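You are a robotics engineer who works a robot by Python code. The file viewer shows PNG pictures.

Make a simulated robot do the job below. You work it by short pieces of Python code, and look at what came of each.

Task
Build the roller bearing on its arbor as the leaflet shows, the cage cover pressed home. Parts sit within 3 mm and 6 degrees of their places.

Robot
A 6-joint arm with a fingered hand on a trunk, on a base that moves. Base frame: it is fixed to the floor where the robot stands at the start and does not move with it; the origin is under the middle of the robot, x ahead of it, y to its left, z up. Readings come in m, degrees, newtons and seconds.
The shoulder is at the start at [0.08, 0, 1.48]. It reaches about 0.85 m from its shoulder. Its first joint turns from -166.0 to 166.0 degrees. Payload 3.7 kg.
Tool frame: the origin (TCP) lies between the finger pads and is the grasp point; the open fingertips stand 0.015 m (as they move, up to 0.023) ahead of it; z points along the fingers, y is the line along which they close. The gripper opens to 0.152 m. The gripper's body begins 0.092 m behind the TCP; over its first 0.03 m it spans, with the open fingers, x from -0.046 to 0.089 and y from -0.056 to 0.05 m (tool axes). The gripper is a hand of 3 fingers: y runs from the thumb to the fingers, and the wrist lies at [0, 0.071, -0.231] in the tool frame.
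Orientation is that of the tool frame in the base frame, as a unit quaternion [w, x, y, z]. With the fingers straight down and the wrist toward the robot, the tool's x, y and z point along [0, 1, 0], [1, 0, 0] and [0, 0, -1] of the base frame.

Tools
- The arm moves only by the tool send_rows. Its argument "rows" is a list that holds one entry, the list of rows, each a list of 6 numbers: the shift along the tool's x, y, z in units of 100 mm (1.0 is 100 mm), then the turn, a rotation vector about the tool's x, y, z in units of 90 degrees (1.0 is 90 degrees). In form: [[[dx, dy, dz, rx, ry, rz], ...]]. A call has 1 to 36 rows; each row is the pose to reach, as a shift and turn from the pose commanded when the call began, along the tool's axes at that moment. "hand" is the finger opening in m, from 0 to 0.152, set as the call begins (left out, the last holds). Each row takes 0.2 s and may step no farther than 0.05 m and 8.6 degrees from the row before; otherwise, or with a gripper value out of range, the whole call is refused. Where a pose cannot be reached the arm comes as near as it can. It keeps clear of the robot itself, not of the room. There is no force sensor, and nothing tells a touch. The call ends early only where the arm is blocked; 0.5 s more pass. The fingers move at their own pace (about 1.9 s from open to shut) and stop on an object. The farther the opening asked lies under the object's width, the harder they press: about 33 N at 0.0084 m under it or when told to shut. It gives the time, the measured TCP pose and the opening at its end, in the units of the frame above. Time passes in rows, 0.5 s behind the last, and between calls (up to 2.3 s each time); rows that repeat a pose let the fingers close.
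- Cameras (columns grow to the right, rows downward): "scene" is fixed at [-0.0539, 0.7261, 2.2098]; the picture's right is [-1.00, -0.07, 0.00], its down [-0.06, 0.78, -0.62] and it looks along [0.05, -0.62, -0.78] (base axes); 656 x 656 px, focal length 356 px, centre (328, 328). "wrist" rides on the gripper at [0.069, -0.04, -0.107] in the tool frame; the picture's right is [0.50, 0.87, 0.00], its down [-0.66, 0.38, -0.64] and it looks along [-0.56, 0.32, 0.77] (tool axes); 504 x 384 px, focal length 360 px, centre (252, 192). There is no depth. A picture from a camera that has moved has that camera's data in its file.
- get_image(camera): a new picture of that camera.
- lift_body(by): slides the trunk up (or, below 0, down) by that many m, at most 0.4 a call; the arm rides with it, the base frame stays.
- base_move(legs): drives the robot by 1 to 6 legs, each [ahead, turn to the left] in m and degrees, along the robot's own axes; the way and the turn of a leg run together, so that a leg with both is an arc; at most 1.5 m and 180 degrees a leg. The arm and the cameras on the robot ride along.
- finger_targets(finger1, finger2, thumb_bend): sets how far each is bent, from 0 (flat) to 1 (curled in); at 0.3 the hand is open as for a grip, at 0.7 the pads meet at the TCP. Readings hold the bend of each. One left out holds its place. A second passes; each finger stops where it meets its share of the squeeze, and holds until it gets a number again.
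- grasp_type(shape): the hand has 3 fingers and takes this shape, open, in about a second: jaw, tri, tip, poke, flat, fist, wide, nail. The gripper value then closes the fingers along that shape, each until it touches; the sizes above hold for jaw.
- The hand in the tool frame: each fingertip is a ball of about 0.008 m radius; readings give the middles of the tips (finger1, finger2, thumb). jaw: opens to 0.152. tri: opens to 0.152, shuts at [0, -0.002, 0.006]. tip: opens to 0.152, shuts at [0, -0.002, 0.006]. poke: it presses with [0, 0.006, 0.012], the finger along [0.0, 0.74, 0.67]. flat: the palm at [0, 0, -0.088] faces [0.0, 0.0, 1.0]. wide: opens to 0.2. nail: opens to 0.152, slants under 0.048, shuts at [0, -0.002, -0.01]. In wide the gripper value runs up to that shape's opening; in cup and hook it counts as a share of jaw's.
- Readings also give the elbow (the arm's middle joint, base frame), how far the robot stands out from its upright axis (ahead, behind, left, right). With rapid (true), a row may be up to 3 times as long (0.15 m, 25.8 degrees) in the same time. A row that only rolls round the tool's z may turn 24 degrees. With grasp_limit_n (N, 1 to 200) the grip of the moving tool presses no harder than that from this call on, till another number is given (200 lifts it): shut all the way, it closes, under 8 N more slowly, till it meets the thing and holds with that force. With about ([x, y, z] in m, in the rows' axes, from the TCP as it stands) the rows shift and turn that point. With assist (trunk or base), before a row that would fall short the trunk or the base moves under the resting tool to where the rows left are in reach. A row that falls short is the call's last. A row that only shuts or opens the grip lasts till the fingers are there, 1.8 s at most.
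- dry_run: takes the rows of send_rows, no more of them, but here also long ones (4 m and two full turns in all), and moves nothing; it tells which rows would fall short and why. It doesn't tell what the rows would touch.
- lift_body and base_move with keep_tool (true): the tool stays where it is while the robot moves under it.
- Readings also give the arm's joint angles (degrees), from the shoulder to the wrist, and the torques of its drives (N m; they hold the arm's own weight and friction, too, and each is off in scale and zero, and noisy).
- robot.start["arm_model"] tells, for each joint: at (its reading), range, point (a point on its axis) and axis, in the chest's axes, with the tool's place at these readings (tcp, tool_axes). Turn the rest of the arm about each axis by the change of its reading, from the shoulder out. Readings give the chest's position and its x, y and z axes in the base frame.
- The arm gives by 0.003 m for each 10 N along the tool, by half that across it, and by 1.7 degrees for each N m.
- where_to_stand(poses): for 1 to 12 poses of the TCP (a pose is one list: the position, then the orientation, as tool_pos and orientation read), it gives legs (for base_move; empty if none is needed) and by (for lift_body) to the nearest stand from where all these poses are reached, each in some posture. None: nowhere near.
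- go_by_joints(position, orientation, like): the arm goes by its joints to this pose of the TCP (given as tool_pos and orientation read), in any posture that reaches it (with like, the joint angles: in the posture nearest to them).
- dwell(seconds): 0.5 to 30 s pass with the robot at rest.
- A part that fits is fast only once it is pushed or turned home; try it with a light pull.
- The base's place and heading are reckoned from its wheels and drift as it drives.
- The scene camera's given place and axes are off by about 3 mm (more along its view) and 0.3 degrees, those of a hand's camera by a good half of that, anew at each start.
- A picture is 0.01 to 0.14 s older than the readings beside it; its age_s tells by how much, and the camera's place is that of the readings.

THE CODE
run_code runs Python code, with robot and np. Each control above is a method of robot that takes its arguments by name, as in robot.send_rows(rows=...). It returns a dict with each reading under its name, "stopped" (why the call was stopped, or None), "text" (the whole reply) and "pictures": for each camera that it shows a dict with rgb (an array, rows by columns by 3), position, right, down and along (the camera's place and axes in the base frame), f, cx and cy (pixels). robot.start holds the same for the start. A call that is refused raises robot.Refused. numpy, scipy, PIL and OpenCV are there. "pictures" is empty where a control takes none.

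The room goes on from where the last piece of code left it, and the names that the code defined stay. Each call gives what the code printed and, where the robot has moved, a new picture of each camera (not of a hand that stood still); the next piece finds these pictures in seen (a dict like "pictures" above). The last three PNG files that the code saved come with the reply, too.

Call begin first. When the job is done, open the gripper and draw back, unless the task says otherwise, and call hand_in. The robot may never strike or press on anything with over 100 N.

Request:
begin()

```text
The code runs in /workdir/runs/start0.
time_s: 0.0
tool_pos: [0.0563, -0.4818, 1.0667]
orientation: [0.0, 0.707, 0.707, -0.001]
opening: 0.152
shape: jaw
bend: [0.3, 0.3, 0.3]
fingertips: [[0.0729, 0.0415, 0.006], [-0.0728, 0.0421, 0.0061], [0.0, -0.0846, 0.0063]]
joint angles: [84.4, 36.4, 0.0, 76.9, -43.3, -111.1, -101.4]
joint torques: [-0.61, 14.49, -0.3, 5.11, -0.57, 0.16, -0.07]
elbow: [0.104, -0.2308, 1.2249]
trunk travel left (down, up): [-0.84, 0.0]
robot x, y, heading: [-0.0008, 0.0018, 0.1]
stands out: [0.268, 0.268, 0.304, 0.568]
chest position: [0.0004, -0.0002, 1.4798]
chest axes: [[1.0, 0.0, 0.0], [0.0, 1.0, 0.0002], [0.0, -0.0002, 1.0]]
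at 0 s; pictures: scene, wrist
```

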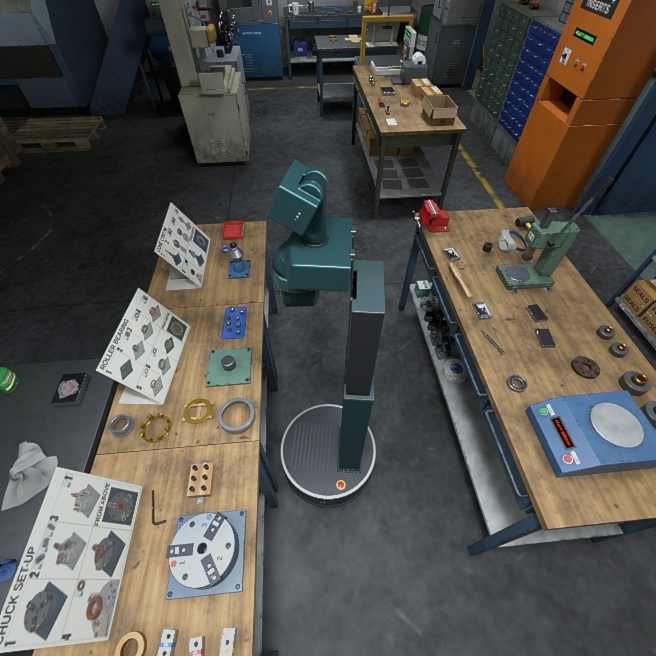

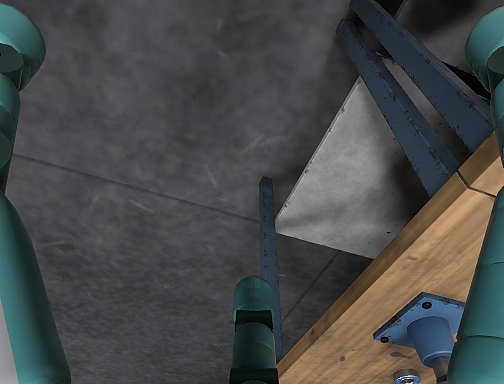

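```python
import pprint, os
from PIL import Image
s=robot.start
for k,v in s.items():
    if k not in('pictures','text'): print(k, v)
for n,p in s['pictures'].items():
    print(n,{k:(v if k!='rgb' else v.shape) for k,v in p.items()})
im=Image.fromarray(s['pictures']['scene']['rgb'])
im.crop((85,270,285,470)).resize((1200,1200),Image.LANCZOS).save('a.png')
print(os.getcwd(), os.listdir('.'))
```

```text
stopped None
time_s 0.0
tool_pos [0.0563, -0.4818, 1.0667]
orientation [0.0, 0.707, 0.707, -0.001]
opening 0.152
shape jaw
bend [0.3, 0.3, 0.3]
fingertips [[0.0729, 0.0415, 0.006], [-0.0728, 0.0421, 0.0061], [0.0, -0.0846, 0.0063]]
joint angles [84.4, 36.4, 0.0, 76.9, -43.3, -111.1, -101.4]
joint torques [-0.61, 14.49, -0.3, 5.11, -0.57, 0.16, -0.07]
elbow [0.104, -0.2308, 1.2249]
trunk travel left (down, up) [-0.84, 0.0]
robot x, y, heading [-0.0008, 0.0018, 0.1]
stands out [0.268, 0.268, 0.304, 0.568]
chest position [0.0004, -0.0002, 1.4798]
chest axes [[1.0, 0.0, 0.0], [0.0, 1.0, 0.0002], [0.0, -0.0002, 1.0]]
arm_model {'at': [84.37, 36.39, 0.0, 76.9, -43.31, -111.15, -101.44], 'range': [[-164.0, 164.0], [-66.0, 124.0], [0.0, 0.0], [2.0, 147.0], [-164.0, 164.0], [-115.0, 55.0], [-172.0, 172.0]], 'point': [[0.08, 0.0003, 0.0983], [0.08, 0.0002, 0.0001], [0.086, -0.0602, -0.0824], [0.1027, -0.2294, -0.2539], [0.1116, -0.3197, -0.2529], [0.1276, -0.4824, -0.1826], [0.0826, -0.4824, -0.2362]], 'axis': [[0.0, -0.0002, -1.0], [-0.9952, -0.0982, 0.0], [0.0, 0.0, 0.0], [-0.9952, -0.0982, 0.0], [0.0902, -0.914, 0.3955], [-0.7508, 0.1985, 0.63], [-0.6429, -0.0002, -0.766]], 'slides': [False, False, False, False, False, False, False], 'tcp': [0.0569, -0.4824, -0.4131], 'tool_axes': [[0.0, 1.0, -0.0002], [1.0, 0.0, -0.0001], [-0.0001, -0.0002, -1.0]]}
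scene {'position': array([-0.0539,  0.7261,  2.2098]), 'right': array([-0.9973, -0.073 ,  0.    ]), 'down': array([-0.0571,  0.78  , -0.6232]), 'along': array([ 0.0455, -0.6215, -0.7821]), 'f': 356.3, 'cx': 328.0, 'cy': 328.0, 'age_s': 0.102, 'rgb': (656, 656, 3)}
wrist {'position': array([ 0.0162, -0.414 ,  1.1737]), 'right': array([ 8.664e-01,  4.993e-01, -4.000e-04]), 'down': array([ 0.3824, -0.6632,  0.6434]), 'along': array([ 0.321 , -0.5576, -0.7655]), 'f': 360.5, 'cx': 252.0, 'cy': 192.0, 'age_s': 0.032, 'rgb': (384, 504, 3)}
/workdir/runs/start0 ['now.json', '.link', '.new', 'a.png', '.mark', '.shown', 'printed.txt', 'pics']
at 0 s; pictures: a.png
```

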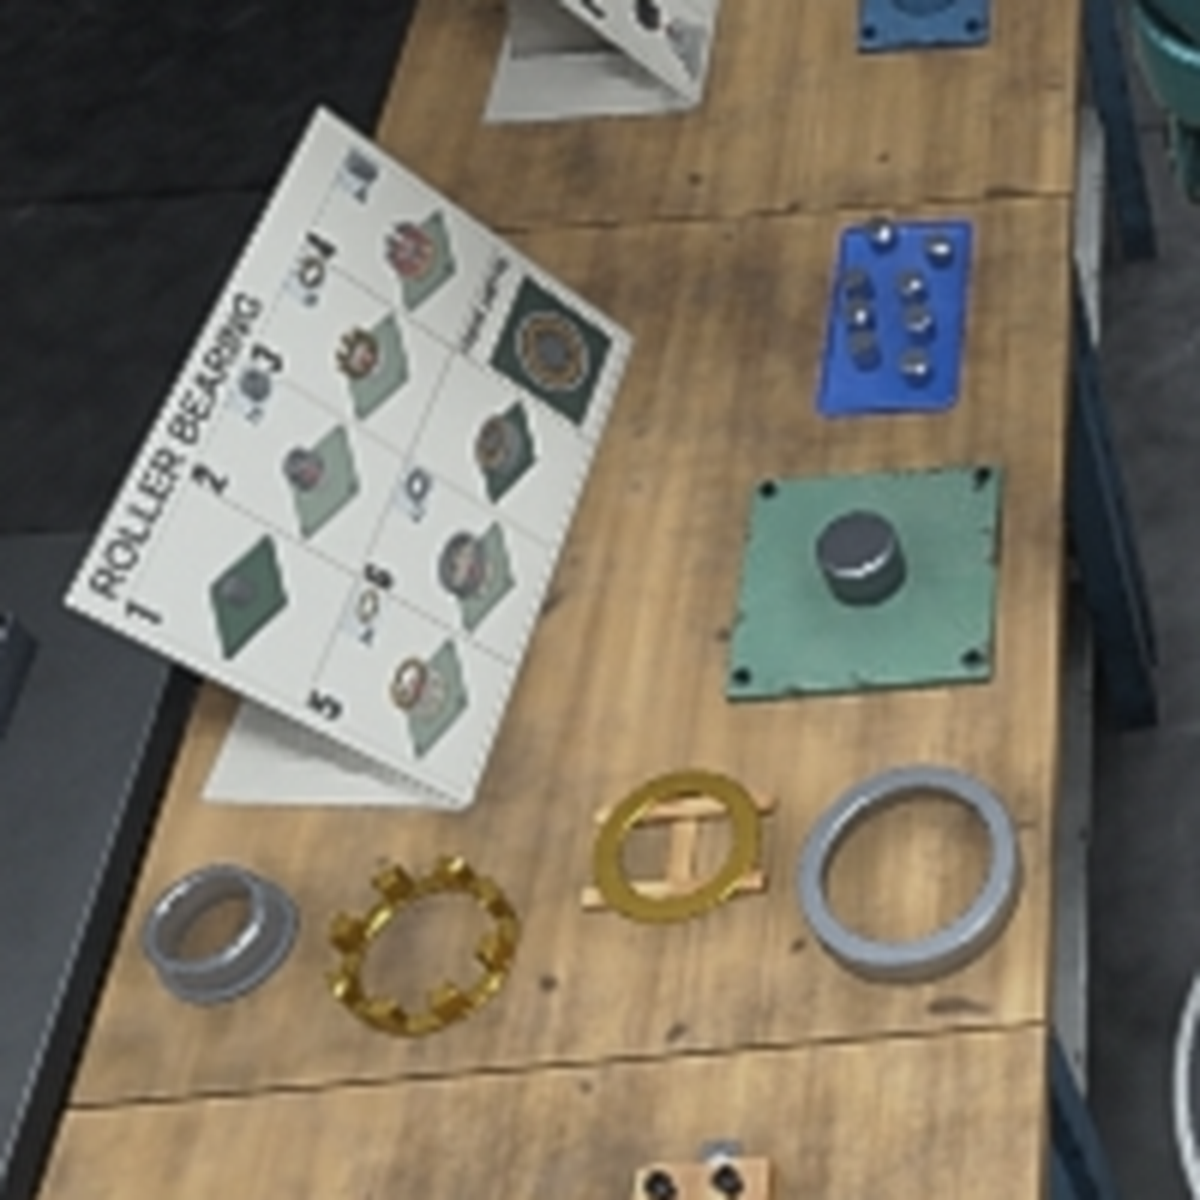

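```python
lib = r'''
import numpy as np, cv2, json
from PIL import Image, ImageDraw
from scipy.spatial.transform import Rotation as Rot
np.set_printoptions(precision=4, suppress=True, linewidth=160)
def q2R(q): return Rot.from_quat([q[1],q[2],q[3],q[0]]).as_matrix()
def R2q(R):
    q=Rot.from_matrix(R).as_quat(); return [float(q[3]),float(q[0]),float(q[1]),float(q[2])]
def ray(p,u,v):
    d=np.array(p['along'])+np.array(p['right'])*(u-p['cx'])/p['f']+np.array(p['down'])*(v-p['cy'])/p['f']
    return d/np.linalg.norm(d)
def onz(p,u,v,z):
    d=ray(p,u,v); o=np.array(p['position']); return o+d*(z-o[2])/d[2]
def proj(p,X):
    X=np.asarray(X,float)-np.array(p['position'])
    z=X@np.array(p['along'])
    return np.stack([p['cx']+p['f']*(X@np.array(p['right']))/z, p['cy']+p['f']*(X@np.array(p['down']))/z],-1)
def tri(obs):
    A=np.zeros((3,3));b=np.zeros(3)
    for p,u,v in obs:
        d=ray(p,u,v);M=np.eye(3)-np.outer(d,d);A+=M;b+=M@np.array(p['position'])
    X=np.linalg.solve(A,b)
    return X,[np.round(proj(p,X)-[u,v],1) for p,u,v in obs]
def crop(p,box,s,name):
    im=Image.fromarray(p['rgb'] if isinstance(p,dict) else p).crop(box)
    im=im.resize((int(im.width*s),int(im.height*s)),Image.LANCZOS); im.save(name); return im
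def Rdown(yaw):
    # yaw: direction of tool y in base frame (deg), fingers down
    a=np.radians(yaw); y=np.array([np.cos(a),np.sin(a),0]); z=np.array([0,0,-1.]); return np.stack([np.cross(y,z),y,z],1)
'''
open('lib.py','w').write(lib); exec(lib)
S0=robot.start['pictures']['scene']; W0=robot.start['pictures']['wrist']
# blue fixture's bolt holes in both cams
for z in (0.8,0.85,0.9):
    print(z)
    for n,(u,v) in dict(arbor=(229,367),tray=(234,323),outer=(237,416),cover=(198,411),cage=(156,428),inner=(122,425),edge=(262,400),leafl=(163,404),leafr=(190,326)).items():
        print('  ',n,onz(S0,u,v,z))
print(tri([(S0,265,221),(W0,276,366)]))
print(tri([(S0,264,302),(W0,458,172)]))
```

```text
0.8
   arbor [ 0.4706 -0.1291  0.8   ]
   tray [ 0.5101 -0.3917  0.8   ]
   outer [0.377  0.1083 0.8   ]
   cover [0.5483 0.0979 0.8   ]
   cage [0.6987 0.185  0.8   ]
   inner [0.8446 0.1826 0.8   ]
   edge [0.2856 0.0269 0.8   ]
   leafl [0.709 0.077 0.8  ]
   leafr [ 0.7285 -0.356   0.8   ]
0.85
   arbor [ 0.452  -0.0988  0.85  ]
   tray [ 0.4901 -0.3521  0.85  ]
   outer [0.3617 0.1302 0.85  ]
   cover [0.5269 0.1202 0.85  ]
   cage [0.672  0.2041 0.85  ]
   inner [0.8127 0.2018 0.85  ]
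   edge [0.2736 0.0517 0.85  ]
   leafl [0.6819 0.1    0.85  ]
   leafr [ 0.7007 -0.3176  0.85  ]
0.9
   arbor [ 0.4334 -0.0685  0.9   ]
   tray [ 0.4701 -0.3124  0.9   ]
   outer [0.3465 0.1521 0.9   ]
   cover [0.5056 0.1425 0.9   ]
   cage [0.6454 0.2233 0.9   ]
   inner [0.7808 0.2211 0.9   ]
   edge [0.2616 0.0765 0.9   ]
   leafl [0.6549 0.123  0.9   ]
   leafr [ 0.673  -0.2792  0.9   ]
(array([ 0.5178, -1.2137,  0.7894]), [array([-2.2,  6.5]), array([-9.8, 16. ])])
(array([ 0.3736, -0.5223,  0.8201]), [array([0.5, 1. ]), array([0.8, 4.6])])
at 0 s; pictures: none, as the robot has not moved
```

```python
lib2 = r'''
AM=robot.start['arm_model']
_at=np.array(AM['at']); _pt=np.array(AM['point']); _ax=np.array(AM['axis']); _rg=np.array(AM['range'])
_T0=np.eye(4); _T0[:3,:3]=np.array(AM['tool_axes']).T; _T0[:3,3]=AM['tcp']
J=[0,1,3,4,5,6]
def fk(q,pts=False):
    T=np.eye(4); P=[]
    for i in range(7):
        P.append((T@np.r_[_pt[i],1])[:3])
        if i==2: continue
        R=Rot.from_rotvec(_ax[i]/np.linalg.norm(_ax[i])*np.radians(q[i]-_at[i])).as_matrix()
        M=np.eye(4);M[:3,:3]=R;M[:3,3]=_pt[i]-R@_pt[i];T=T@M
    return (T@_T0,np.array(P)) if pts else T@_T0
from scipy.optimize import least_squares
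def ik(p,R,q0,chest,Rc=np.eye(3)):
    pl=Rc.T@(np.array(p)-np.array(chest)); Rl=Rc.T@R
    def f(x):
        q=np.zeros(7);q[J]=x;T=fk(q)
        return np.r_[T[:3,3]-pl,0.2*Rot.from_matrix(T[:3,:3]@Rl.T).as_rotvec()]
    x0=np.clip(np.array(q0)[J],_rg[J,0]+.1,_rg[J,1]-.1)
    r=least_squares(f,x0,bounds=(_rg[J,0],_rg[J,1]),x_scale=50)
    q=np.zeros(7);q[J]=r.x
    return q,np.linalg.norm(r.fun)
def ik_all(p,R,chest,Rc=np.eye(3),n=14):
    rng=np.random.default_rng(0);out=[]
    for k in range(n):
        q0=rng.uniform(_rg[:,0],_rg[:,1]);q0[0]=rng.uniform(-60,60);q0[1]=rng.uniform(-30,60)
        q,e=ik(p,R,q0,chest,Rc)
        if e<1e-3 and not any(np.abs(q-o).max()<2 for o in out): out.append(q)
    return out
class St: pass
st=St(); st.p=np.array(robot.start['tool_pos']); st.R=q2R(robot.start['orientation']); st.last=robot.start
def sync(r=None):
    r=r or st.last
    st.p=np.array(r['tool_pos']); st.R=q2R(r['orientation'])
def rep(r):
    st.last=r
    pm=np.array(r['tool_pos']); Rm=q2R(r['orientation'])
    print('t',r['time_s'],'pos',pm,'err mm',np.round((pm-st.p)*1e3,1),'rot err',np.round(np.degrees(Rot.from_matrix(Rm@st.R.T).as_rotvec()),2),'open',r['opening'],'q',r['joint angles'],'STOP' if r['stopped'] else '',r['stopped'] or '')
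def path(wps,step=0.04,ang=7.5,p0=None,R0=None):
    p0=st.p if p0 is None else p0; R0=st.R if R0 is None else R0
    out=[]
    for p,R in wps:
        p=np.array(p,float); R=R0 if R is None else R
        rv=Rot.from_matrix(R0.T@R).as_rotvec()
        n=max(1,int(np.ceil(max(np.linalg.norm(p-p0)/step,np.degrees(np.linalg.norm(rv))/ang)-1e-9)))
        for k in range(1,n+1):
            out.append((p0+(p-p0)*k/n,R0@Rot.from_rotvec(rv*k/n).as_matrix()))
        p0,R0=p,R
    return out
def torows(ps):
    return [[float(v) for v in np.r_[st.R.T@(p-st.p)*10,np.degrees(Rot.from_matrix(st.R.T@R).as_rotvec())/90]] for p,R in ps]
def dry(wps):
    ps=[(np.array(p,float),st.R if R is None else R) for p,R in wps]
    r=robot.dry_run(rows=[torows(ps)]); print(r['text']); return r
def run(ps,quiet=False,**kw):
    while ps:
        c=ps[:36]; ps=ps[36:]
        r=robot.send_rows(rows=[torows(c)],**kw)
        st.p,st.R=c[-1]; st.last=r
        bad=r['stopped'] or np.linalg.norm(np.array(r['tool_pos'])-st.p)>0.012 or 'short' in r['text']
        if not quiet or bad: rep(r)
        if bad:
            print(r['text']); sync(r); raise RuntimeError('move fell short')
    return r
def go(p=None,R=None,step=0.04,ang=7.5,hold=0,**kw):
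    ps=path([(st.p if p is None else p,R)],step,ang); ps+= [ps[-1]]*hold
    return run(ps,**kw)
def rel(d,**kw): return go(st.p+np.array(d,float),**kw)
def grip(w,n=1,**kw): return run([(st.p,st.R)]*n,hand=w,**kw)
PICS={}
def snap(name=None,cam='wrist'):
    r=robot.get_image(camera=cam); p=r['pictures'][cam]
    p=dict(p); p['tool_pos']=np.array(st.last['tool_pos']); p['tool_R']=q2R(st.last['orientation']); p['cmd']=(st.p.copy(),st.R.copy())
    if name: PICS[name]=p
    return p
CAMP=np.array([0.069,-0.04,-0.107])
'''
open('lib2.py','w').write(lib2); exec(lib2)
for yaw in (0,60,120,180,240,300):
    for ch in (1.48,1.3):
        print(yaw,ch,[np.round(q) for q in ik_all([0.5,-0.12,0.85],Rdown(yaw),[0,0,ch],n=8)])
dry([([0.0563,-0.48,1.15],None),([0.3,-0.35,1.15],Rdown(30)),([0.5,-0.13,1.12],Rdown(60))])
```

```text
0 1.48 []
0 1.3 []
60 1.48 []
60 1.3 []
120 1.48 [array([   9.,   18.,    0.,   60.,  -37.,  -57., -114.])]
120 1.3 [array([   9.,   19.,    0.,  100.,  -30.,  -90., -137.])]
180 1.48 [array([  19.,   14.,    0.,   67., -162.,   44.,  -28.]), array([ 19.,  14.,   0.,  67.,  18., -44., 152.])]
180 1.3 [array([ 19.,  16.,   0., 104.,  12., -82., 163.])]
240 1.48 [array([ 25.,  27.,   0.,  46.,  42., -74.,  82.])]
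240 1.3 [array([  25.,   24.,    0.,   90.,   42., -106.,  110.])]
300 1.48 []
300 1.3 []
would fall short: row 1, 2, 3 (row 1: joint 5 at its end (1 is at the shoulder); short by 0.05 m and 0.0 degrees; no clear posture reaches the last pose from here; it does with the tool turned by [-15.0, -26.0, 0.0] degrees about the base axes; with assist the robot looks for a place from which the rows are in reach)
fingertips at the last pose, as now bent (base frame): [[0.458, -0.058, 1.115], [0.585, -0.131, 1.115], [0.459, -0.204, 1.115]]
at 0 s; pictures: scene, wrist
```

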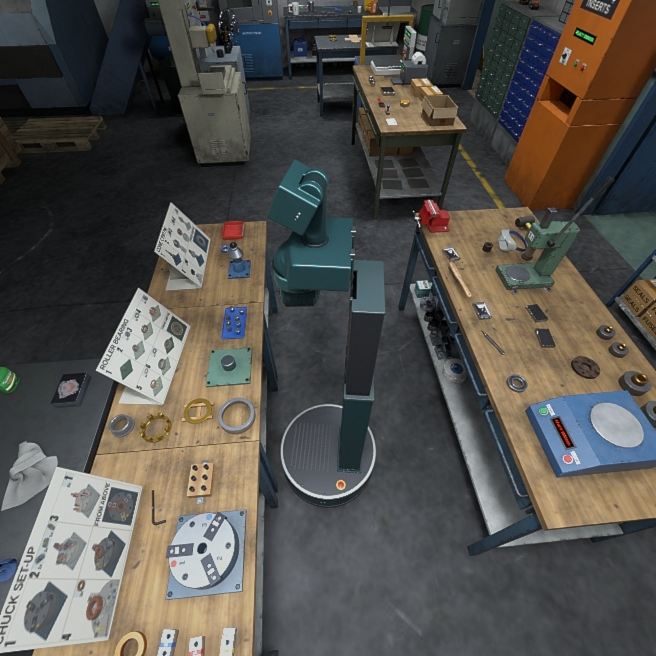

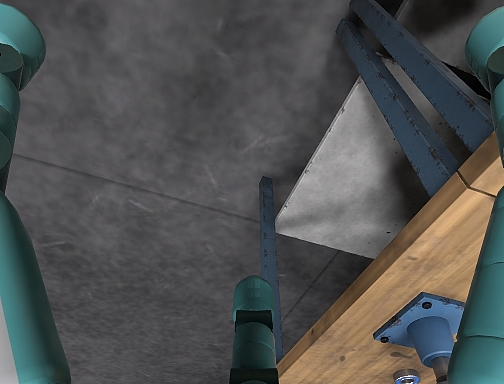

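```python
def ony(p,u,v,y):
    d=ray(p,u,v); o=np.array(p['position']); return o+d*(y-o[1])/d[1]
a=onz(S0,163.5,404,0.82);b=onz(S0,190.5,325.5,0.82);print(a,b)
print(ony(S0,96,370.5,a[1]+0.005),ony(S0,138.3,287.5,b[1]+0.005))
Rw0=q2R(robot.start['orientation'])
CAMR=Rw0.T@np.stack([W0['right'],W0['down'],W0['along']],1); CAMP=Rw0.T@(W0['position']-np.array(robot.start['tool_pos']))
print(CAMR,CAMP)
def campose(c,target,roll=0):
    z=np.array(target,float)-c; z/=np.linalg.norm(z)
    x=np.cross(z,[0,0,1.]); 
    x=x/np.linalg.norm(x) if np.linalg.norm(x)>1e-6 else np.array([0,-1.,0])
    y=np.cross(z,x)
    Rc=np.stack([x,y,z],1)@Rot.from_euler('z',roll,degrees=True).as_matrix()
    R=Rc@CAMR.T
    return np.array(c)-R@CAMP,R
for roll in (-60,-30,0,30,60,90):
    p,R=campose(np.array([0.5,-0.12,1.13]),[0.78,-0.12,0.94],roll)
    print(roll,p,R[:,2],[np.round(q) for q in ik_all(p,R,[0,0,1.48],n=8)])
```

```text
[0.6961 0.086  0.82  ] [ 0.7159 -0.344   0.82  ]
[0.8547 0.091  1.0789] [ 0.871  -0.339   1.0813]
[[ 0.4993 -0.6641 -0.5565]
 [ 0.8664  0.3815  0.3221]
 [-0.0015 -0.643   0.7658]] [ 0.0676 -0.0403 -0.107 ]
-60 [ 0.6126 -0.1131  1.0598] [ 0.8135  0.5576 -0.1651] [array([  37.,   45.,    0.,   19.,   64., -101.,  -39.])]
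-30 [ 0.6141 -0.1165  1.0621] [0.946  0.3228 0.0301] [array([ 37.,  36.,   0.,  19.,  91., -98., -31.])]
0 [ 0.6145 -0.1209  1.0626] [0.9948 0.0015 0.1021] [array([ 31.,  22.,   0.,  35., 121., -86., -19.])]
30 [ 0.6136 -0.1251  1.0613] [ 0.9468 -0.3202  0.0314] [array([ 17.,  12.,   0.,  49., 158., -66., -21.])]
60 [ 0.6117 -0.1279  1.0584] [ 0.815  -0.5561 -0.1629] [array([  1.,   9.,   0.,  61.,  25.,  54., 137.]), array([   1.,    9.,    0.,   61., -155.,  -54.,  -43.])]
90 [ 0.6092 -0.1285  1.0548] [ 0.6346 -0.643  -0.4287] [array([  -7.,   14.,    0.,   69., -111.,  -60.,  -67.])]
at 0 s; pictures: none, as the robot has not moved
```

```python
def chest():
    r=st.last; return np.array(r['chest position']),np.array(r['chest axes']).T
def gj(p,R,like=None,show=True):
    c,Rc=chest(); q0=np.array(st.last['joint angles'])
    q,e=ik(p,R,q0 if like is None else like,c,Rc)
    print('target q',np.round(q),e)
    if e>2e-3: raise RuntimeError('no ik')
    if show:
        for t in np.linspace(0,1,6): print('   ',c+Rc@fk(q0+(q-q0)*t)[:3,3])
    r=robot.go_by_joints(position=[float(x) for x in p],orientation=R2q(R),like=[float(x) for x in q])
    st.p=np.array(p,float);st.R=R;rep(r);return r
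p,R=campose(np.array([0.5,-0.12,1.13]),[0.78,-0.12,0.95],90)
c,Rc=chest();q0=np.array(st.last['joint angles'])
q,e=ik(p,R,[-7,14,0,69,-111,-60,-67],c,Rc)
for t in np.linspace(0,1,9): print('   ',c+Rc@fk(q0+(q-q0)*t)[:3,3])
r=gj(p,R,q,show=False)
print(r['text'])
P=snap('leaf0'); crop(P,(0,0,504,384),2.5,'a.png')
```

```text
[ 0.0571 -0.4828  1.0667]
    [ 0.1171 -0.4913  1.054 ]
    [ 0.1835 -0.4921  1.0488]
    [ 0.2575 -0.4819  1.0495]
    [ 0.3381 -0.456   1.0541]
    [ 0.4217 -0.4095  1.0599]
    [ 0.5012 -0.3389  1.0642]
    [ 0.5675 -0.244   1.0641]
    [ 0.611  -0.1285  1.0575]
target q [  -7.   14.    0.   69. -112.  -61.  -65.] 5.5031937664618526e-11
t 3.5 pos [ 0.6103 -0.1283  1.0575] err mm [-0.7  0.2 -0. ] rot err [-0.22  0.11  0.04] open 0.152 q [-7.2, 13.8, 0.0, 68.9, -112.3, -60.8, -65.3]  
time_s: 3.5
tool_pos: [0.6103, -0.1283, 1.0575]
orientation: [0.239, -0.272, 0.795, -0.487]
opening: 0.152
shape: jaw
bend: [0.3, 0.3, 0.3]
fingertips: [[0.0729, 0.0415, 0.006], [-0.0728, 0.0421, 0.0061], [0.0, -0.0846, 0.0063]]
joint angles: [-7.2, 13.8, 0.0, 68.9, -112.3, -60.8, -65.3]
joint torques: [0.1, 10.22, -0.21, 6.03, -0.87, -0.25, -0.05]
elbow: [0.1955, 0.0149, 1.1566]
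trunk travel left (down, up): [-0.84, 0.0]
robot x, y, heading: [-0.0008, 0.0018, 0.1]
stands out: [0.674, 0.268, 0.304, 0.304]
chest position: [0.0004, 0.0, 1.4798]
chest axes: [[1.0, 0.0, 0.0], [0.0, 1.0, 0.0001], [0.0, -0.0001, 1.0]]
at 4 s; pictures: scene, wrist, a.png
```

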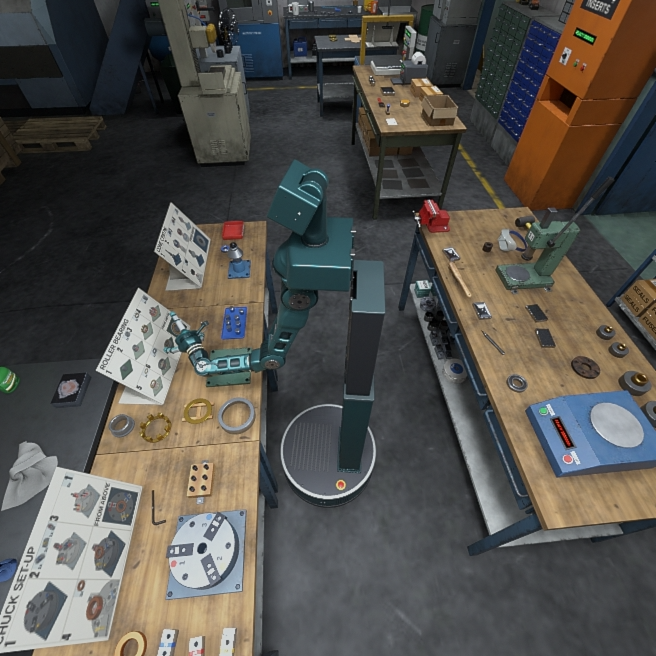

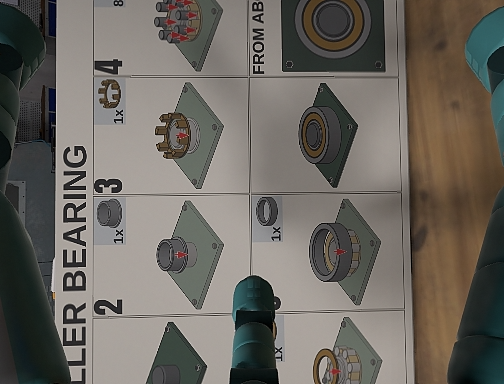

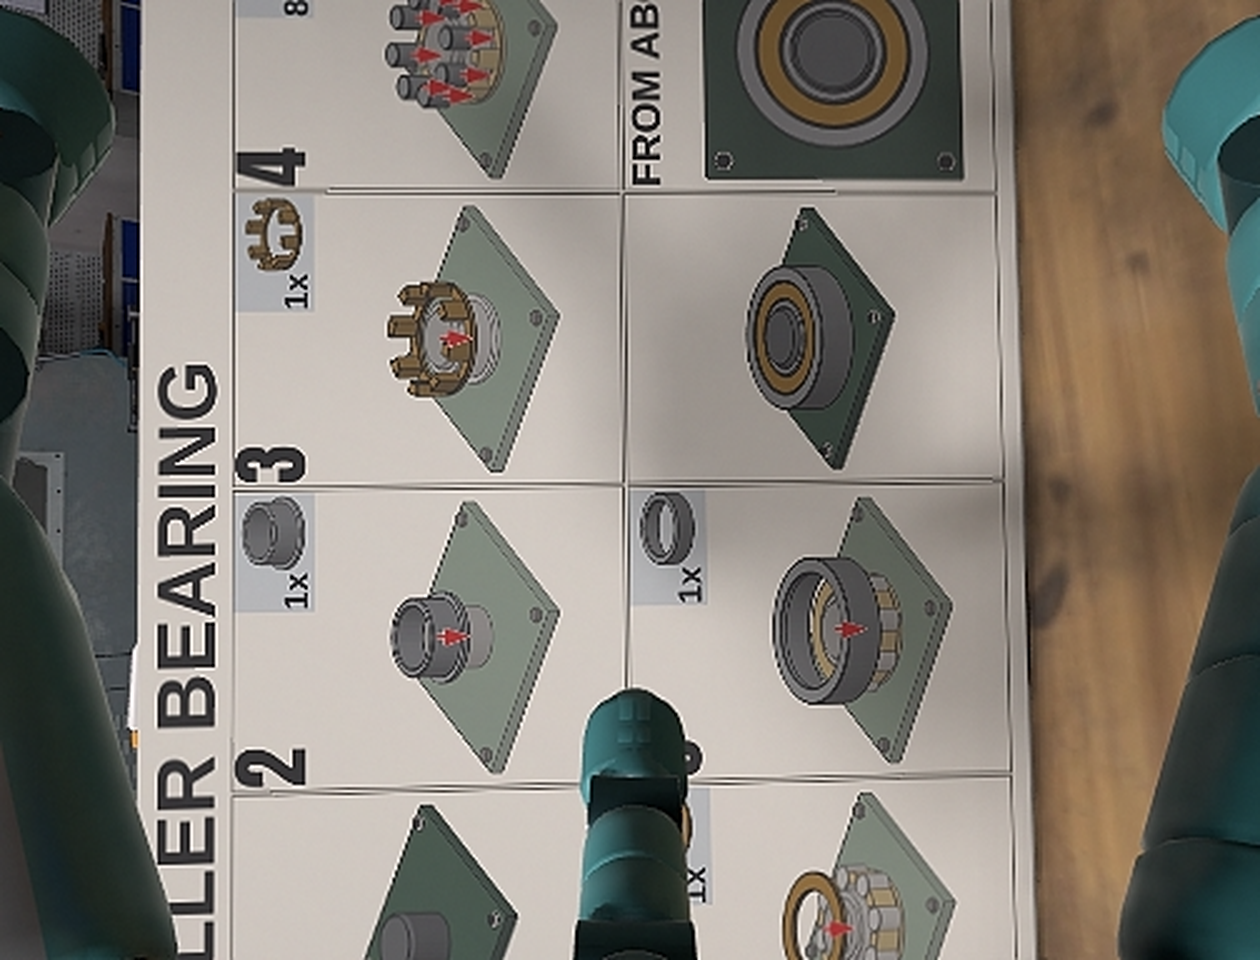

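```python
def chk(p,R):
    c,Rc=chest(); q,e=ik(p,R,st.last['joint angles'],c,Rc); print('chk',np.round(p,3),np.round(q),round(e,4)); return e<1e-3
nrm=np.array([-0.85,-0.03,0.52]);nrm/=np.linalg.norm(nrm)
tg=np.array([0.80,-0.26,0.97])
p,R=campose(tg+nrm*0.22,tg,90);chk(p,R)
tips=np.array(st.last['fingertips']); print([(p+R@t-tg)@nrm for t in tips])
tg2=np.array([0.745,0.02,0.90])
p2,R2=campose(tg2+nrm*0.22,tg2,90);chk(p2,R2);print([(p2+R2@t) for t in tips])
go(p,R);P=snap('leaf1'); Image.fromarray(P['rgb']).rotate(-90,expand=True).resize((960,1260),Image.LANCZOS).save('a.png')
```

```text
chk [ 0.725 -0.271  1.015] [  14.   43.    0.   13. -141.  -53.  -24.] 0.0366
[np.float64(0.1100227684063904), np.float64(0.028668405430824734), np.float64(0.10983759140568317)]
chk [0.67  0.009 0.945] [ -21.   37.    0.   13. -115.  -75.  -36.] 0.0511
[array([ 0.6146, -0.0296,  0.8949]), array([0.7182, 0.071 , 0.9141]), array([ 0.6907, -0.0268,  1.019 ])]
t 5.2 pos [ 0.6839 -0.2198  1.0324] err mm [-41.4  51.4  17.6] rot err [-0.02  0.68 -0.47] open 0.152 q [6.4, 40.1, 0.0, 14.5, -134.5, -64.9, -29.6]  
time_s: 5.2
tool_pos: [0.6839, -0.2198, 1.0324]
orientation: [0.251, -0.279, 0.791, -0.484]
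opening: 0.152
shape: jaw
bend: [0.3, 0.3, 0.3]
fingertips: [[0.0729, 0.0415, 0.006], [-0.0728, 0.0421, 0.0061], [0.0, -0.0846, 0.0063]]
joint angles: [6.4, 40.1, 0.0, 14.5, -134.5, -64.9, -29.6]
joint torques: [-0.49, 15.13, -0.26, 4.86, -0.55, -0.95, -0.16]
elbow: [0.3252, -0.0276, 1.2421]
out of reach, approached as far as the arm can: row 4 (row 4: the arm is stretched; short by 0.03 m and 0.0 degrees)
joints allow a turn about the tool's z of: [0.0, -40.0]
trunk travel left (down, up): [-0.84, 0.0]
robot x, y, heading: [-0.0008, 0.0018, 0.1]
stands out: [0.746, 0.268, 0.304, 0.304]
chest position: [-0.0003, 0.0012, 1.4802]
chest axes: [[1.0, 0.0, 0.0001], [0.0, 1.0, 0.0], [-0.0001, 0.0, 1.0]]
Traceback (most recent call last):
  File "code6", line 10, in <module>
    go(p,R);P=snap('leaf1'); Image.fromarray(P['rgb']).rotate(-90,expand=True).resize((960,1260),Image.LANCZOS).save('a.png')
    ~~^^^^^
RuntimeError: move fell short
at 5 s; pictures: scene, wrist
```

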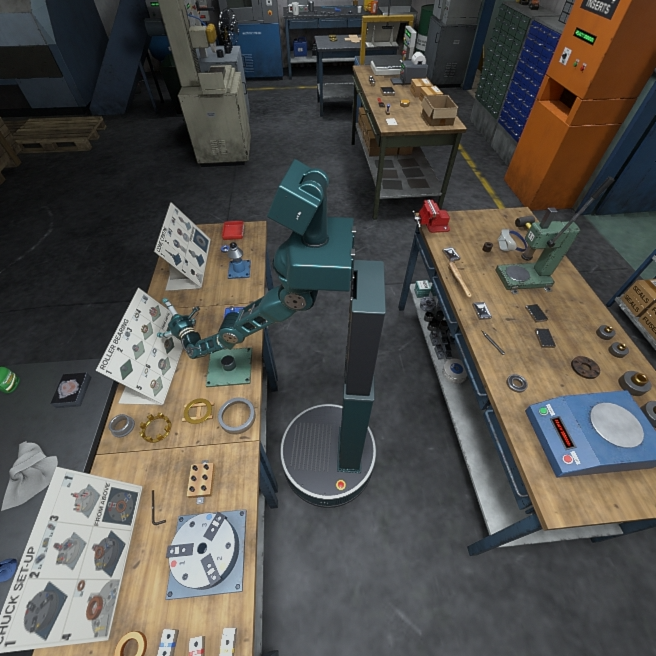

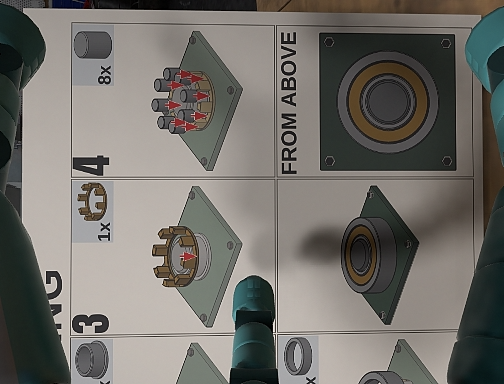

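```python
P=snap('leaf1'); Image.fromarray(P['rgb']).crop((60,15,490,340)).rotate(-90,expand=True).resize((325*3,430*3),Image.LANCZOS).save('a.png')
tg2=np.array([0.765,-0.03,0.93])
p2,R2=campose(tg2+nrm*0.29,tg2,90)
if chk(p2,R2):
    go(p2,R2);P=snap('leaf2'); Image.fromarray(P['rgb']).rotate(-90,expand=True).resize((960,1260),Image.LANCZOS).save('b.png')
```

```text
chk [ 0.631 -0.043  1.011] [ -18.   27.    0.   35. -116.  -78.  -48.] 0.0
t 6.9 pos [ 0.6321 -0.046   1.009 ] err mm [ 1.5 -2.7 -2.3] rot err [ 0.25 -0.3  -0.02] open 0.152 q [-17.9, 27.4, 0.0, 34.0, -116.1, -78.1, -46.7]
at 7 s; pictures: scene, wrist, a.png, b.png
```

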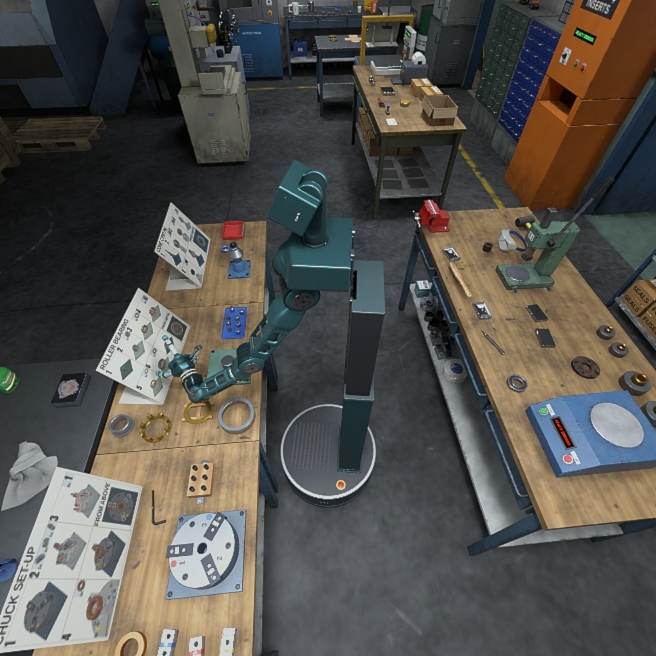

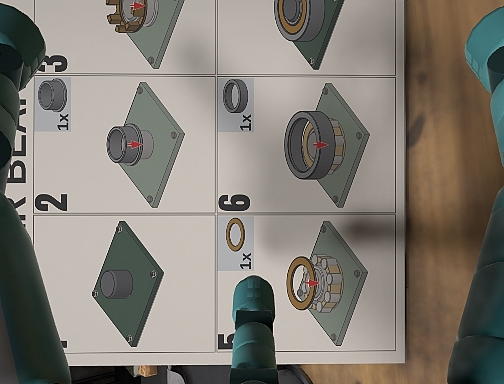

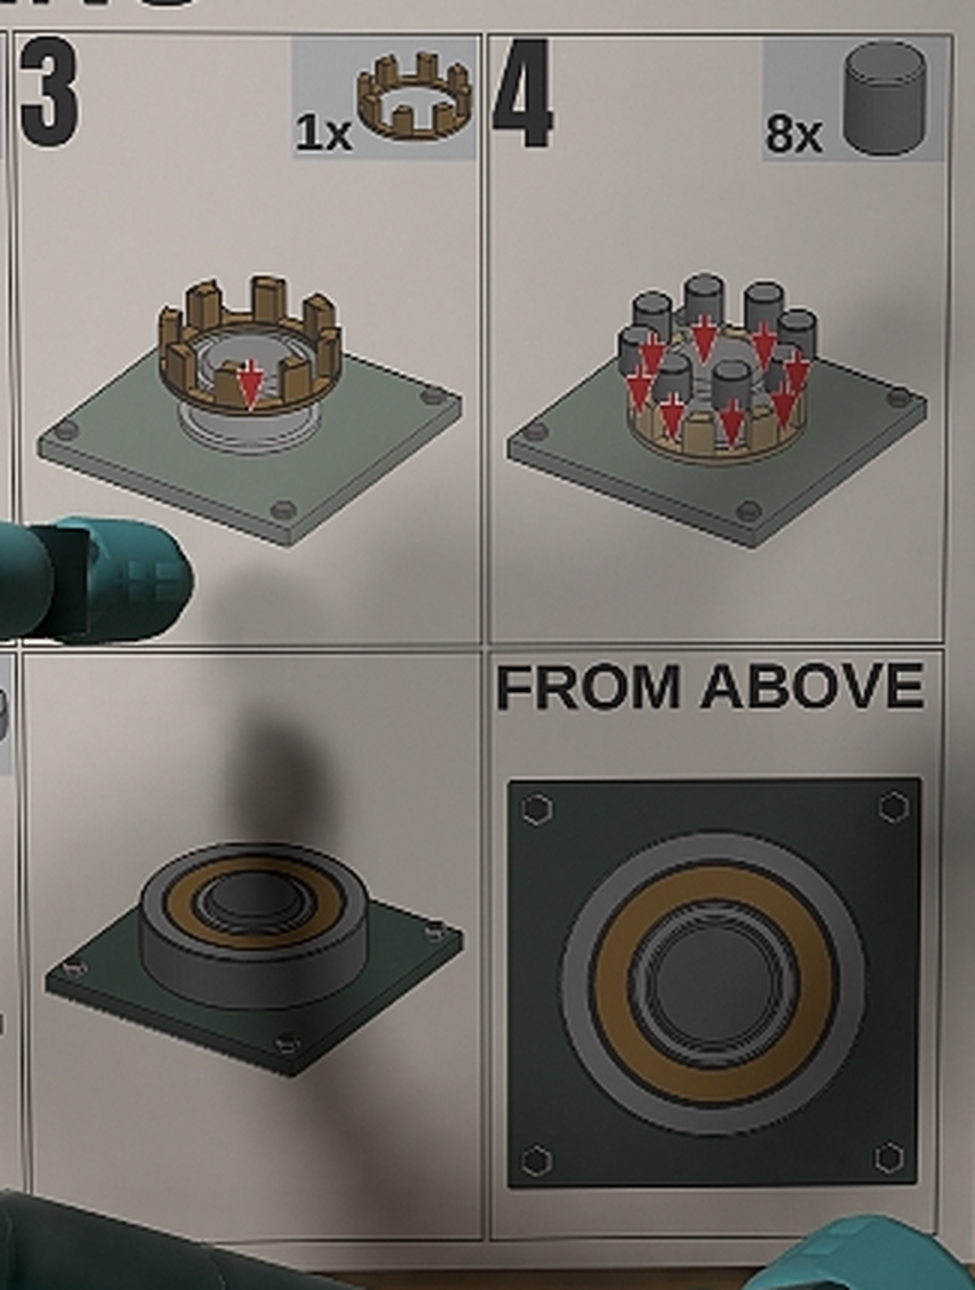

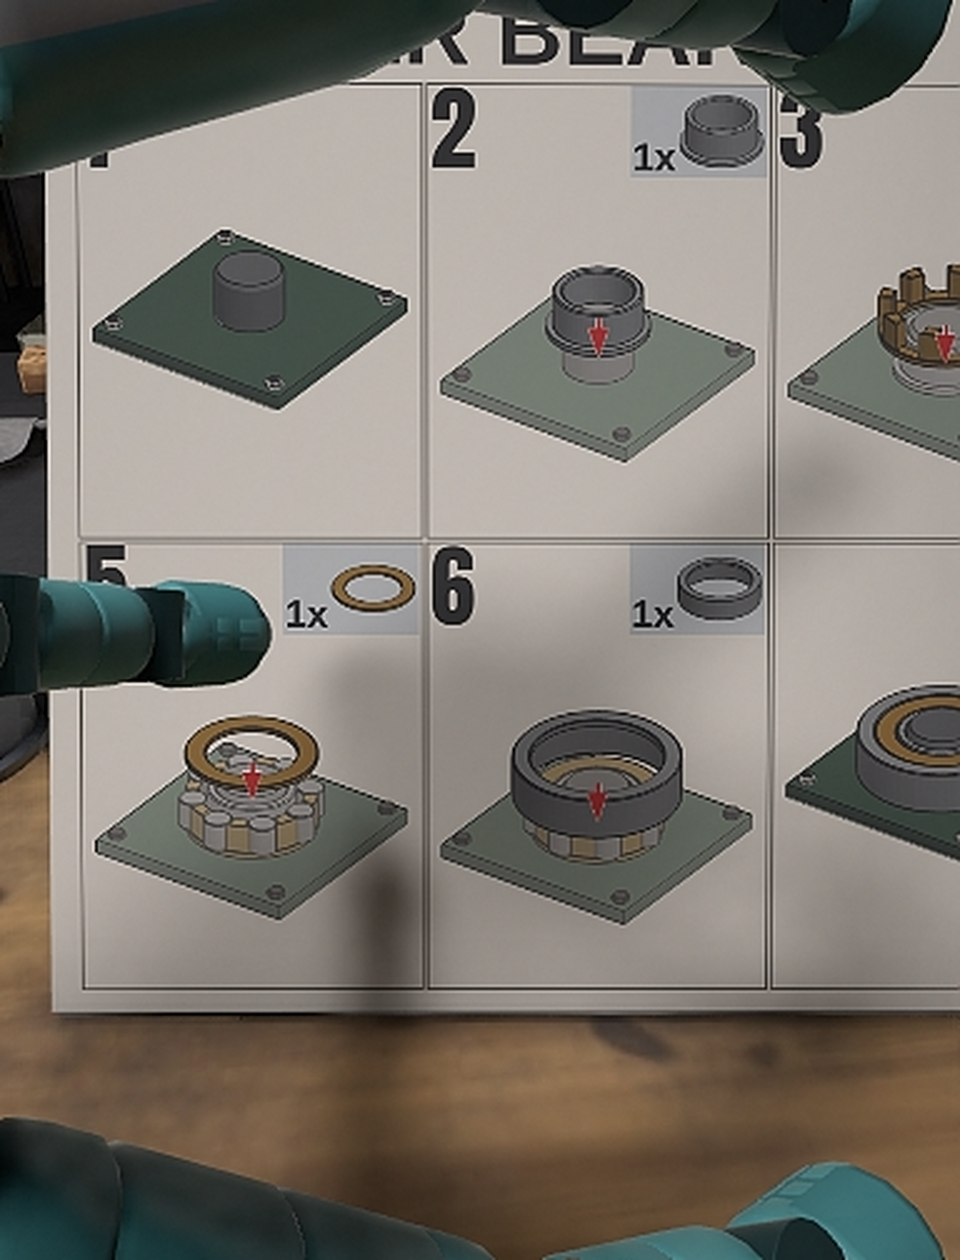

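```python
def go(p=None,R=None,step=0.04,ang=7.5,hold=0,**kw):
    ps=path([(st.p if p is None else p,R)],step,ang)
    c,Rc=chest(); q=np.array(st.last['joint angles'])
    for pp,RR in ps:
        q,e=ik(pp,RR,q,c,Rc)
        if e>1e-3 or q[3]<16: raise RuntimeError(f'precheck: unreachable {pp} q={np.round(q)} e={e}')
    ps+= [ps[-1]]*hold
    return run(ps,**kw)
def lookat(X,R,d):
    # tool position so the camera's axis hits X at distance d
    return np.array(X,float)-R@CAMR[:,2]*d-R@CAMP
for ch in (1.48,1.4,1.3,1.2):
  for X in ([0.463,-0.117,0.85],[0.46,-0.117,0.95],[0.5,-0.375,0.85],[0.37,0.12,0.85],[0.69,0.19,0.85]):
    ok=[];q=np.array([9,18,0,60,-37,-57,-114.])
    az=np.degrees(np.arctan2(X[1],X[0]-0.08))
    for dy in range(60,301,15):
        qs=[ik(X,Rdown(az+dy),q0,[0,0,ch]) for q0 in ([-az,18,0,80,-37,-80,-114],[-az,18,0,80,37,-80,114])]
        if any(e<1e-3 and q[3]>16 for q,e in qs): ok.append(dy)
    print(ch,X,round(az),ok)
```

```text
1.48 [0.463, -0.117, 0.85] -17 [60, 75, 90, 105, 120, 135, 150, 165, 195, 210, 225, 240, 255, 270, 285, 300]
1.48 [0.46, -0.117, 0.95] -17 [75, 90, 105, 120, 135, 150, 165, 195, 210, 225, 240, 255, 270, 285]
1.48 [0.5, -0.375, 0.85] -42 []
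1.48 [0.37, 0.12, 0.85] 22 [60, 75, 90, 105, 120, 135, 150, 165, 195, 210, 225, 240, 255, 270, 285, 300]
1.48 [0.69, 0.19, 0.85] 17 []
1.4 [0.463, -0.117, 0.85] -17 [60, 75, 90, 105, 120, 135, 150, 165, 195, 210, 225, 240, 255, 270, 285, 300]
1.4 [0.46, -0.117, 0.95] -17 [105, 120, 135, 150, 165, 195, 210, 225, 240, 255]
1.4 [0.5, -0.375, 0.85] -42 [135, 150, 165, 195, 210, 225]
1.4 [0.37, 0.12, 0.85] 22 [90, 105, 120, 135, 150, 165, 195, 210, 225, 240, 255, 270]
1.4 [0.69, 0.19, 0.85] 17 []
1.3 [0.463, -0.117, 0.85] -17 [105, 120, 135, 150, 165, 195, 210, 225, 240, 255]
1.3 [0.46, -0.117, 0.95] -17 [135, 150, 165, 195, 210, 225]
1.3 [0.5, -0.375, 0.85] -42 [105, 120, 135, 150, 165, 195, 210, 225, 240, 255]
1.3 [0.37, 0.12, 0.85] 22 [105, 120, 135, 150, 165, 195, 210, 225, 240, 255]
1.3 [0.69, 0.19, 0.85] 17 []
1.2 [0.463, -0.117, 0.85] -17 [135, 150, 165, 195, 210, 225]
1.2 [0.46, -0.117, 0.95] -17 []
1.2 [0.5, -0.375, 0.85] -42 [75, 90, 105, 120, 135, 150, 165, 195, 210, 225, 240, 255, 270, 285]
1.2 [0.37, 0.12, 0.85] 22 [150, 165, 195, 210]
1.2 [0.69, 0.19, 0.85] 17 [135, 150, 165, 195, 210, 225]
at 7 s; pictures: none, as the robot has not moved
```

```python
R=Rdown(120)
p=lookat([0.463,-0.117,0.83],R,0.32);print(p)
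gj(p,R,[9,18,0,60,-37,-80,-114])
P=snap('a0'); crop(P,(0,0,504,384),2.5,'a.png')
```

```text
[ 0.3988 -0.2266  0.968 ]
target q [  30.    6.    0.  104.  -19.  -74. -151.] 2.5396664589807355e-13
    [ 0.6302 -0.0462  1.0096]
    [ 0.567  -0.1489  0.9759]
    [ 0.5012 -0.1996  0.9455]
    [ 0.4514 -0.2169  0.9315]
    [ 0.4194 -0.2215  0.9393]
    [ 0.3988 -0.2266  0.968 ]
t 9.6 pos [ 0.3987 -0.2267  0.9684] err mm [-0.1 -0.1  0.4] rot err [-0.16 -0.28  0.13] open 0.152 q [30.2, 5.7, 0.0, 104.0, -19.3, -74.1, -151.0]
at 10 s; pictures: scene, wrist, a.png
```

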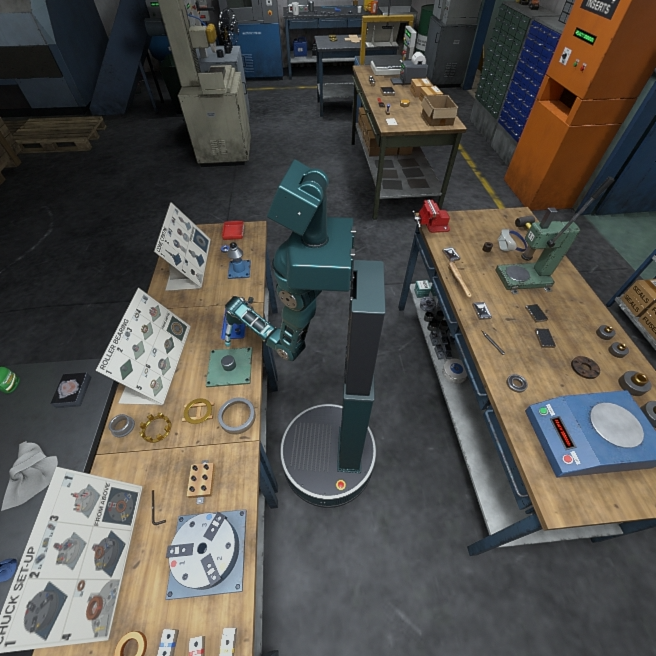

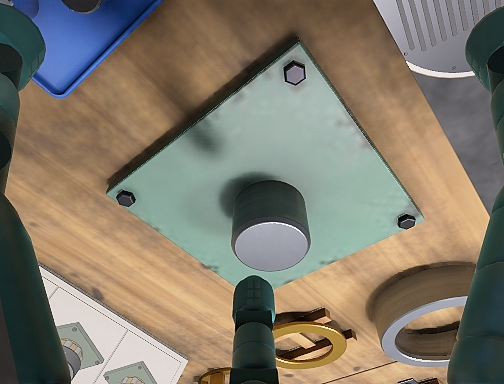

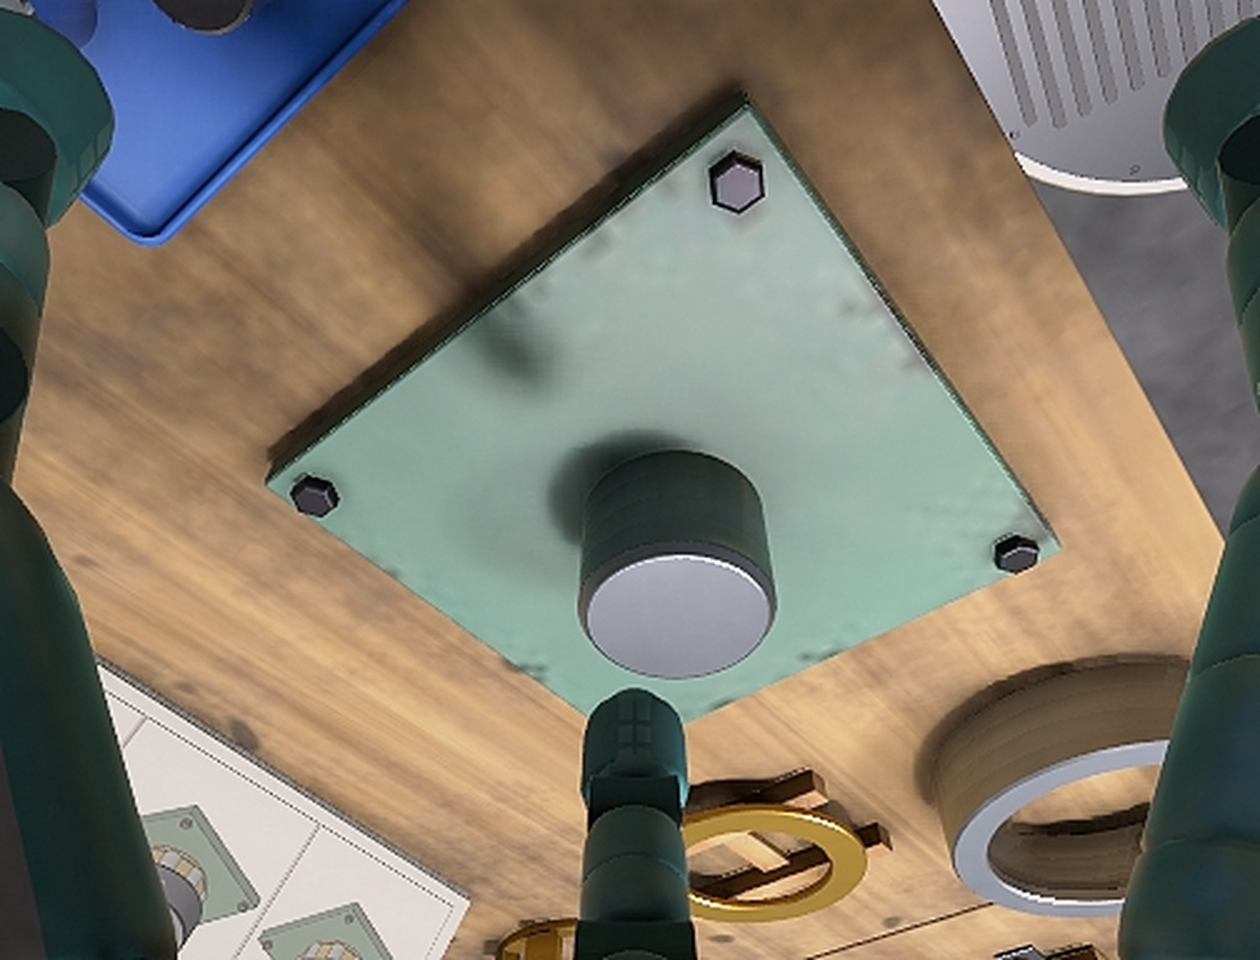

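```python
A0=np.array([0.463,-0.117,0.83])
views=[(120,0.27,[0,0.0]),(95,0.29,[0.0,0.0]),(70,0.29,[0.02,0.0]),(60,0.33,[0.06,0.0]),(100,0.33,[0.06,0.06]),(135,0.30,[0.0,0.06])]
for i,(yaw,d,o) in enumerate(views):
    R=Rdown(yaw); p=lookat(A0+np.r_[o,0],R,d)
    try:
        go(p,R,hold=2); snap(f'a{i+1}')
    except RuntimeError as e: print(i,e)
def sheet(names,name='a.png',cols=3,s=1):
    ims=[PICS[n]['rgb'] for n in names]
    while len(ims)%cols: ims.append(np.zeros_like(ims[0]))
    im=Image.fromarray(np.vstack([np.hstack(ims[i:i+cols]) for i in range(0,len(ims),cols)]))
    im.resize((int(im.width*s),int(im.height*s)),Image.LANCZOS).save(name)
sheet([n for n in PICS if n[0]=='a'])
for n,P in PICS.items():
    print(n,P['tool_R'].T@(P['position']-P['tool_pos']),np.degrees(Rot.from_matrix(CAMR.T@P['tool_R'].T@np.stack([P['right'],P['down'],P['along']],1)).as_rotvec()),P['f'],P['age_s'])
```

```text
t 10.5 pos [ 0.415  -0.2015  0.929 ] err mm [ 0.2 -2.7 -0.7] rot err [-0.3  -0.2   0.02] open 0.152 q [24.8, 5.2, 0.0, 96.1, -23.7, -68.4, -142.5]  
t 11.8 pos [ 0.3723 -0.1781  0.9456] err mm [-1.9  0.   0.5] rot err [-0.1  -0.35 -0.19] open 0.152 q [20.5, 1.5, 0.0, 104.1, -35.6, -86.4, -119.0]  
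t 13.1 pos [ 0.3766 -0.133   0.9454] err mm [-0.1  1.9  0.3] rot err [-0.04 -0.23  0.19] open 0.152 q [11.8, 5.1, 0.0, 99.6, -41.5, -106.2, -93.4]  
3 precheck: unreachable [ 0.3895 -0.1162  0.9757] q=[  10.    8.    0.  102.  -42. -115.  -88.] e=0.012696418725294005
t 14.6 pos [ 0.4193 -0.1433  0.9757] err mm [-0.9 -1.1  0. ] rot err [ 0.12 -0.1   0.1 ] open 0.152 q [12.9, 7.3, 0.0, 103.5, -36.1, -92.2, -120.3]  
t 16.1 pos [ 0.4339 -0.1685  0.9525] err mm [ 1.3 -1.4 -0.2] rot err [-0.11 -0.04  0.28] open 0.152 q [21.2, 4.9, 0.0, 101.4, -16.0, -69.6, -155.8]  
leaf0 [ 0.0687 -0.0402 -0.1063] [-0.2357 -0.1357 -0.104 ] 360.5 0.056
leaf1 [ 0.0688 -0.0395 -0.1071] [ 0.048  -0.045   0.0089] 360.5 0.043
leaf2 [ 0.0699 -0.0397 -0.1081] [ 0.089  -0.046  -0.1404] 360.5 0.053
a0 [ 0.0686 -0.0409 -0.1081] [-0.0145 -0.0816 -0.0378] 360.5 0.032
a1 [ 0.0673 -0.0387 -0.1069] [-0.0611 -0.0439  0.0252] 360.5 0.023
a2 [ 0.0676 -0.0395 -0.1065] [-0.1298 -0.0232 -0.0392] 360.5 0.055
a3 [ 0.0685 -0.0404 -0.106 ] [-0.0321 -0.0919 -0.0315] 360.5 0.052
a5 [ 0.0678 -0.0403 -0.1069] [-0.1156 -0.0508 -0.0839] 360.5 0.05
a6 [ 0.0686 -0.039  -0.1063] [-0.1286 -0.0386  0.0207] 360.5 0.047
at 16 s; pictures: scene, wrist, a.png
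```

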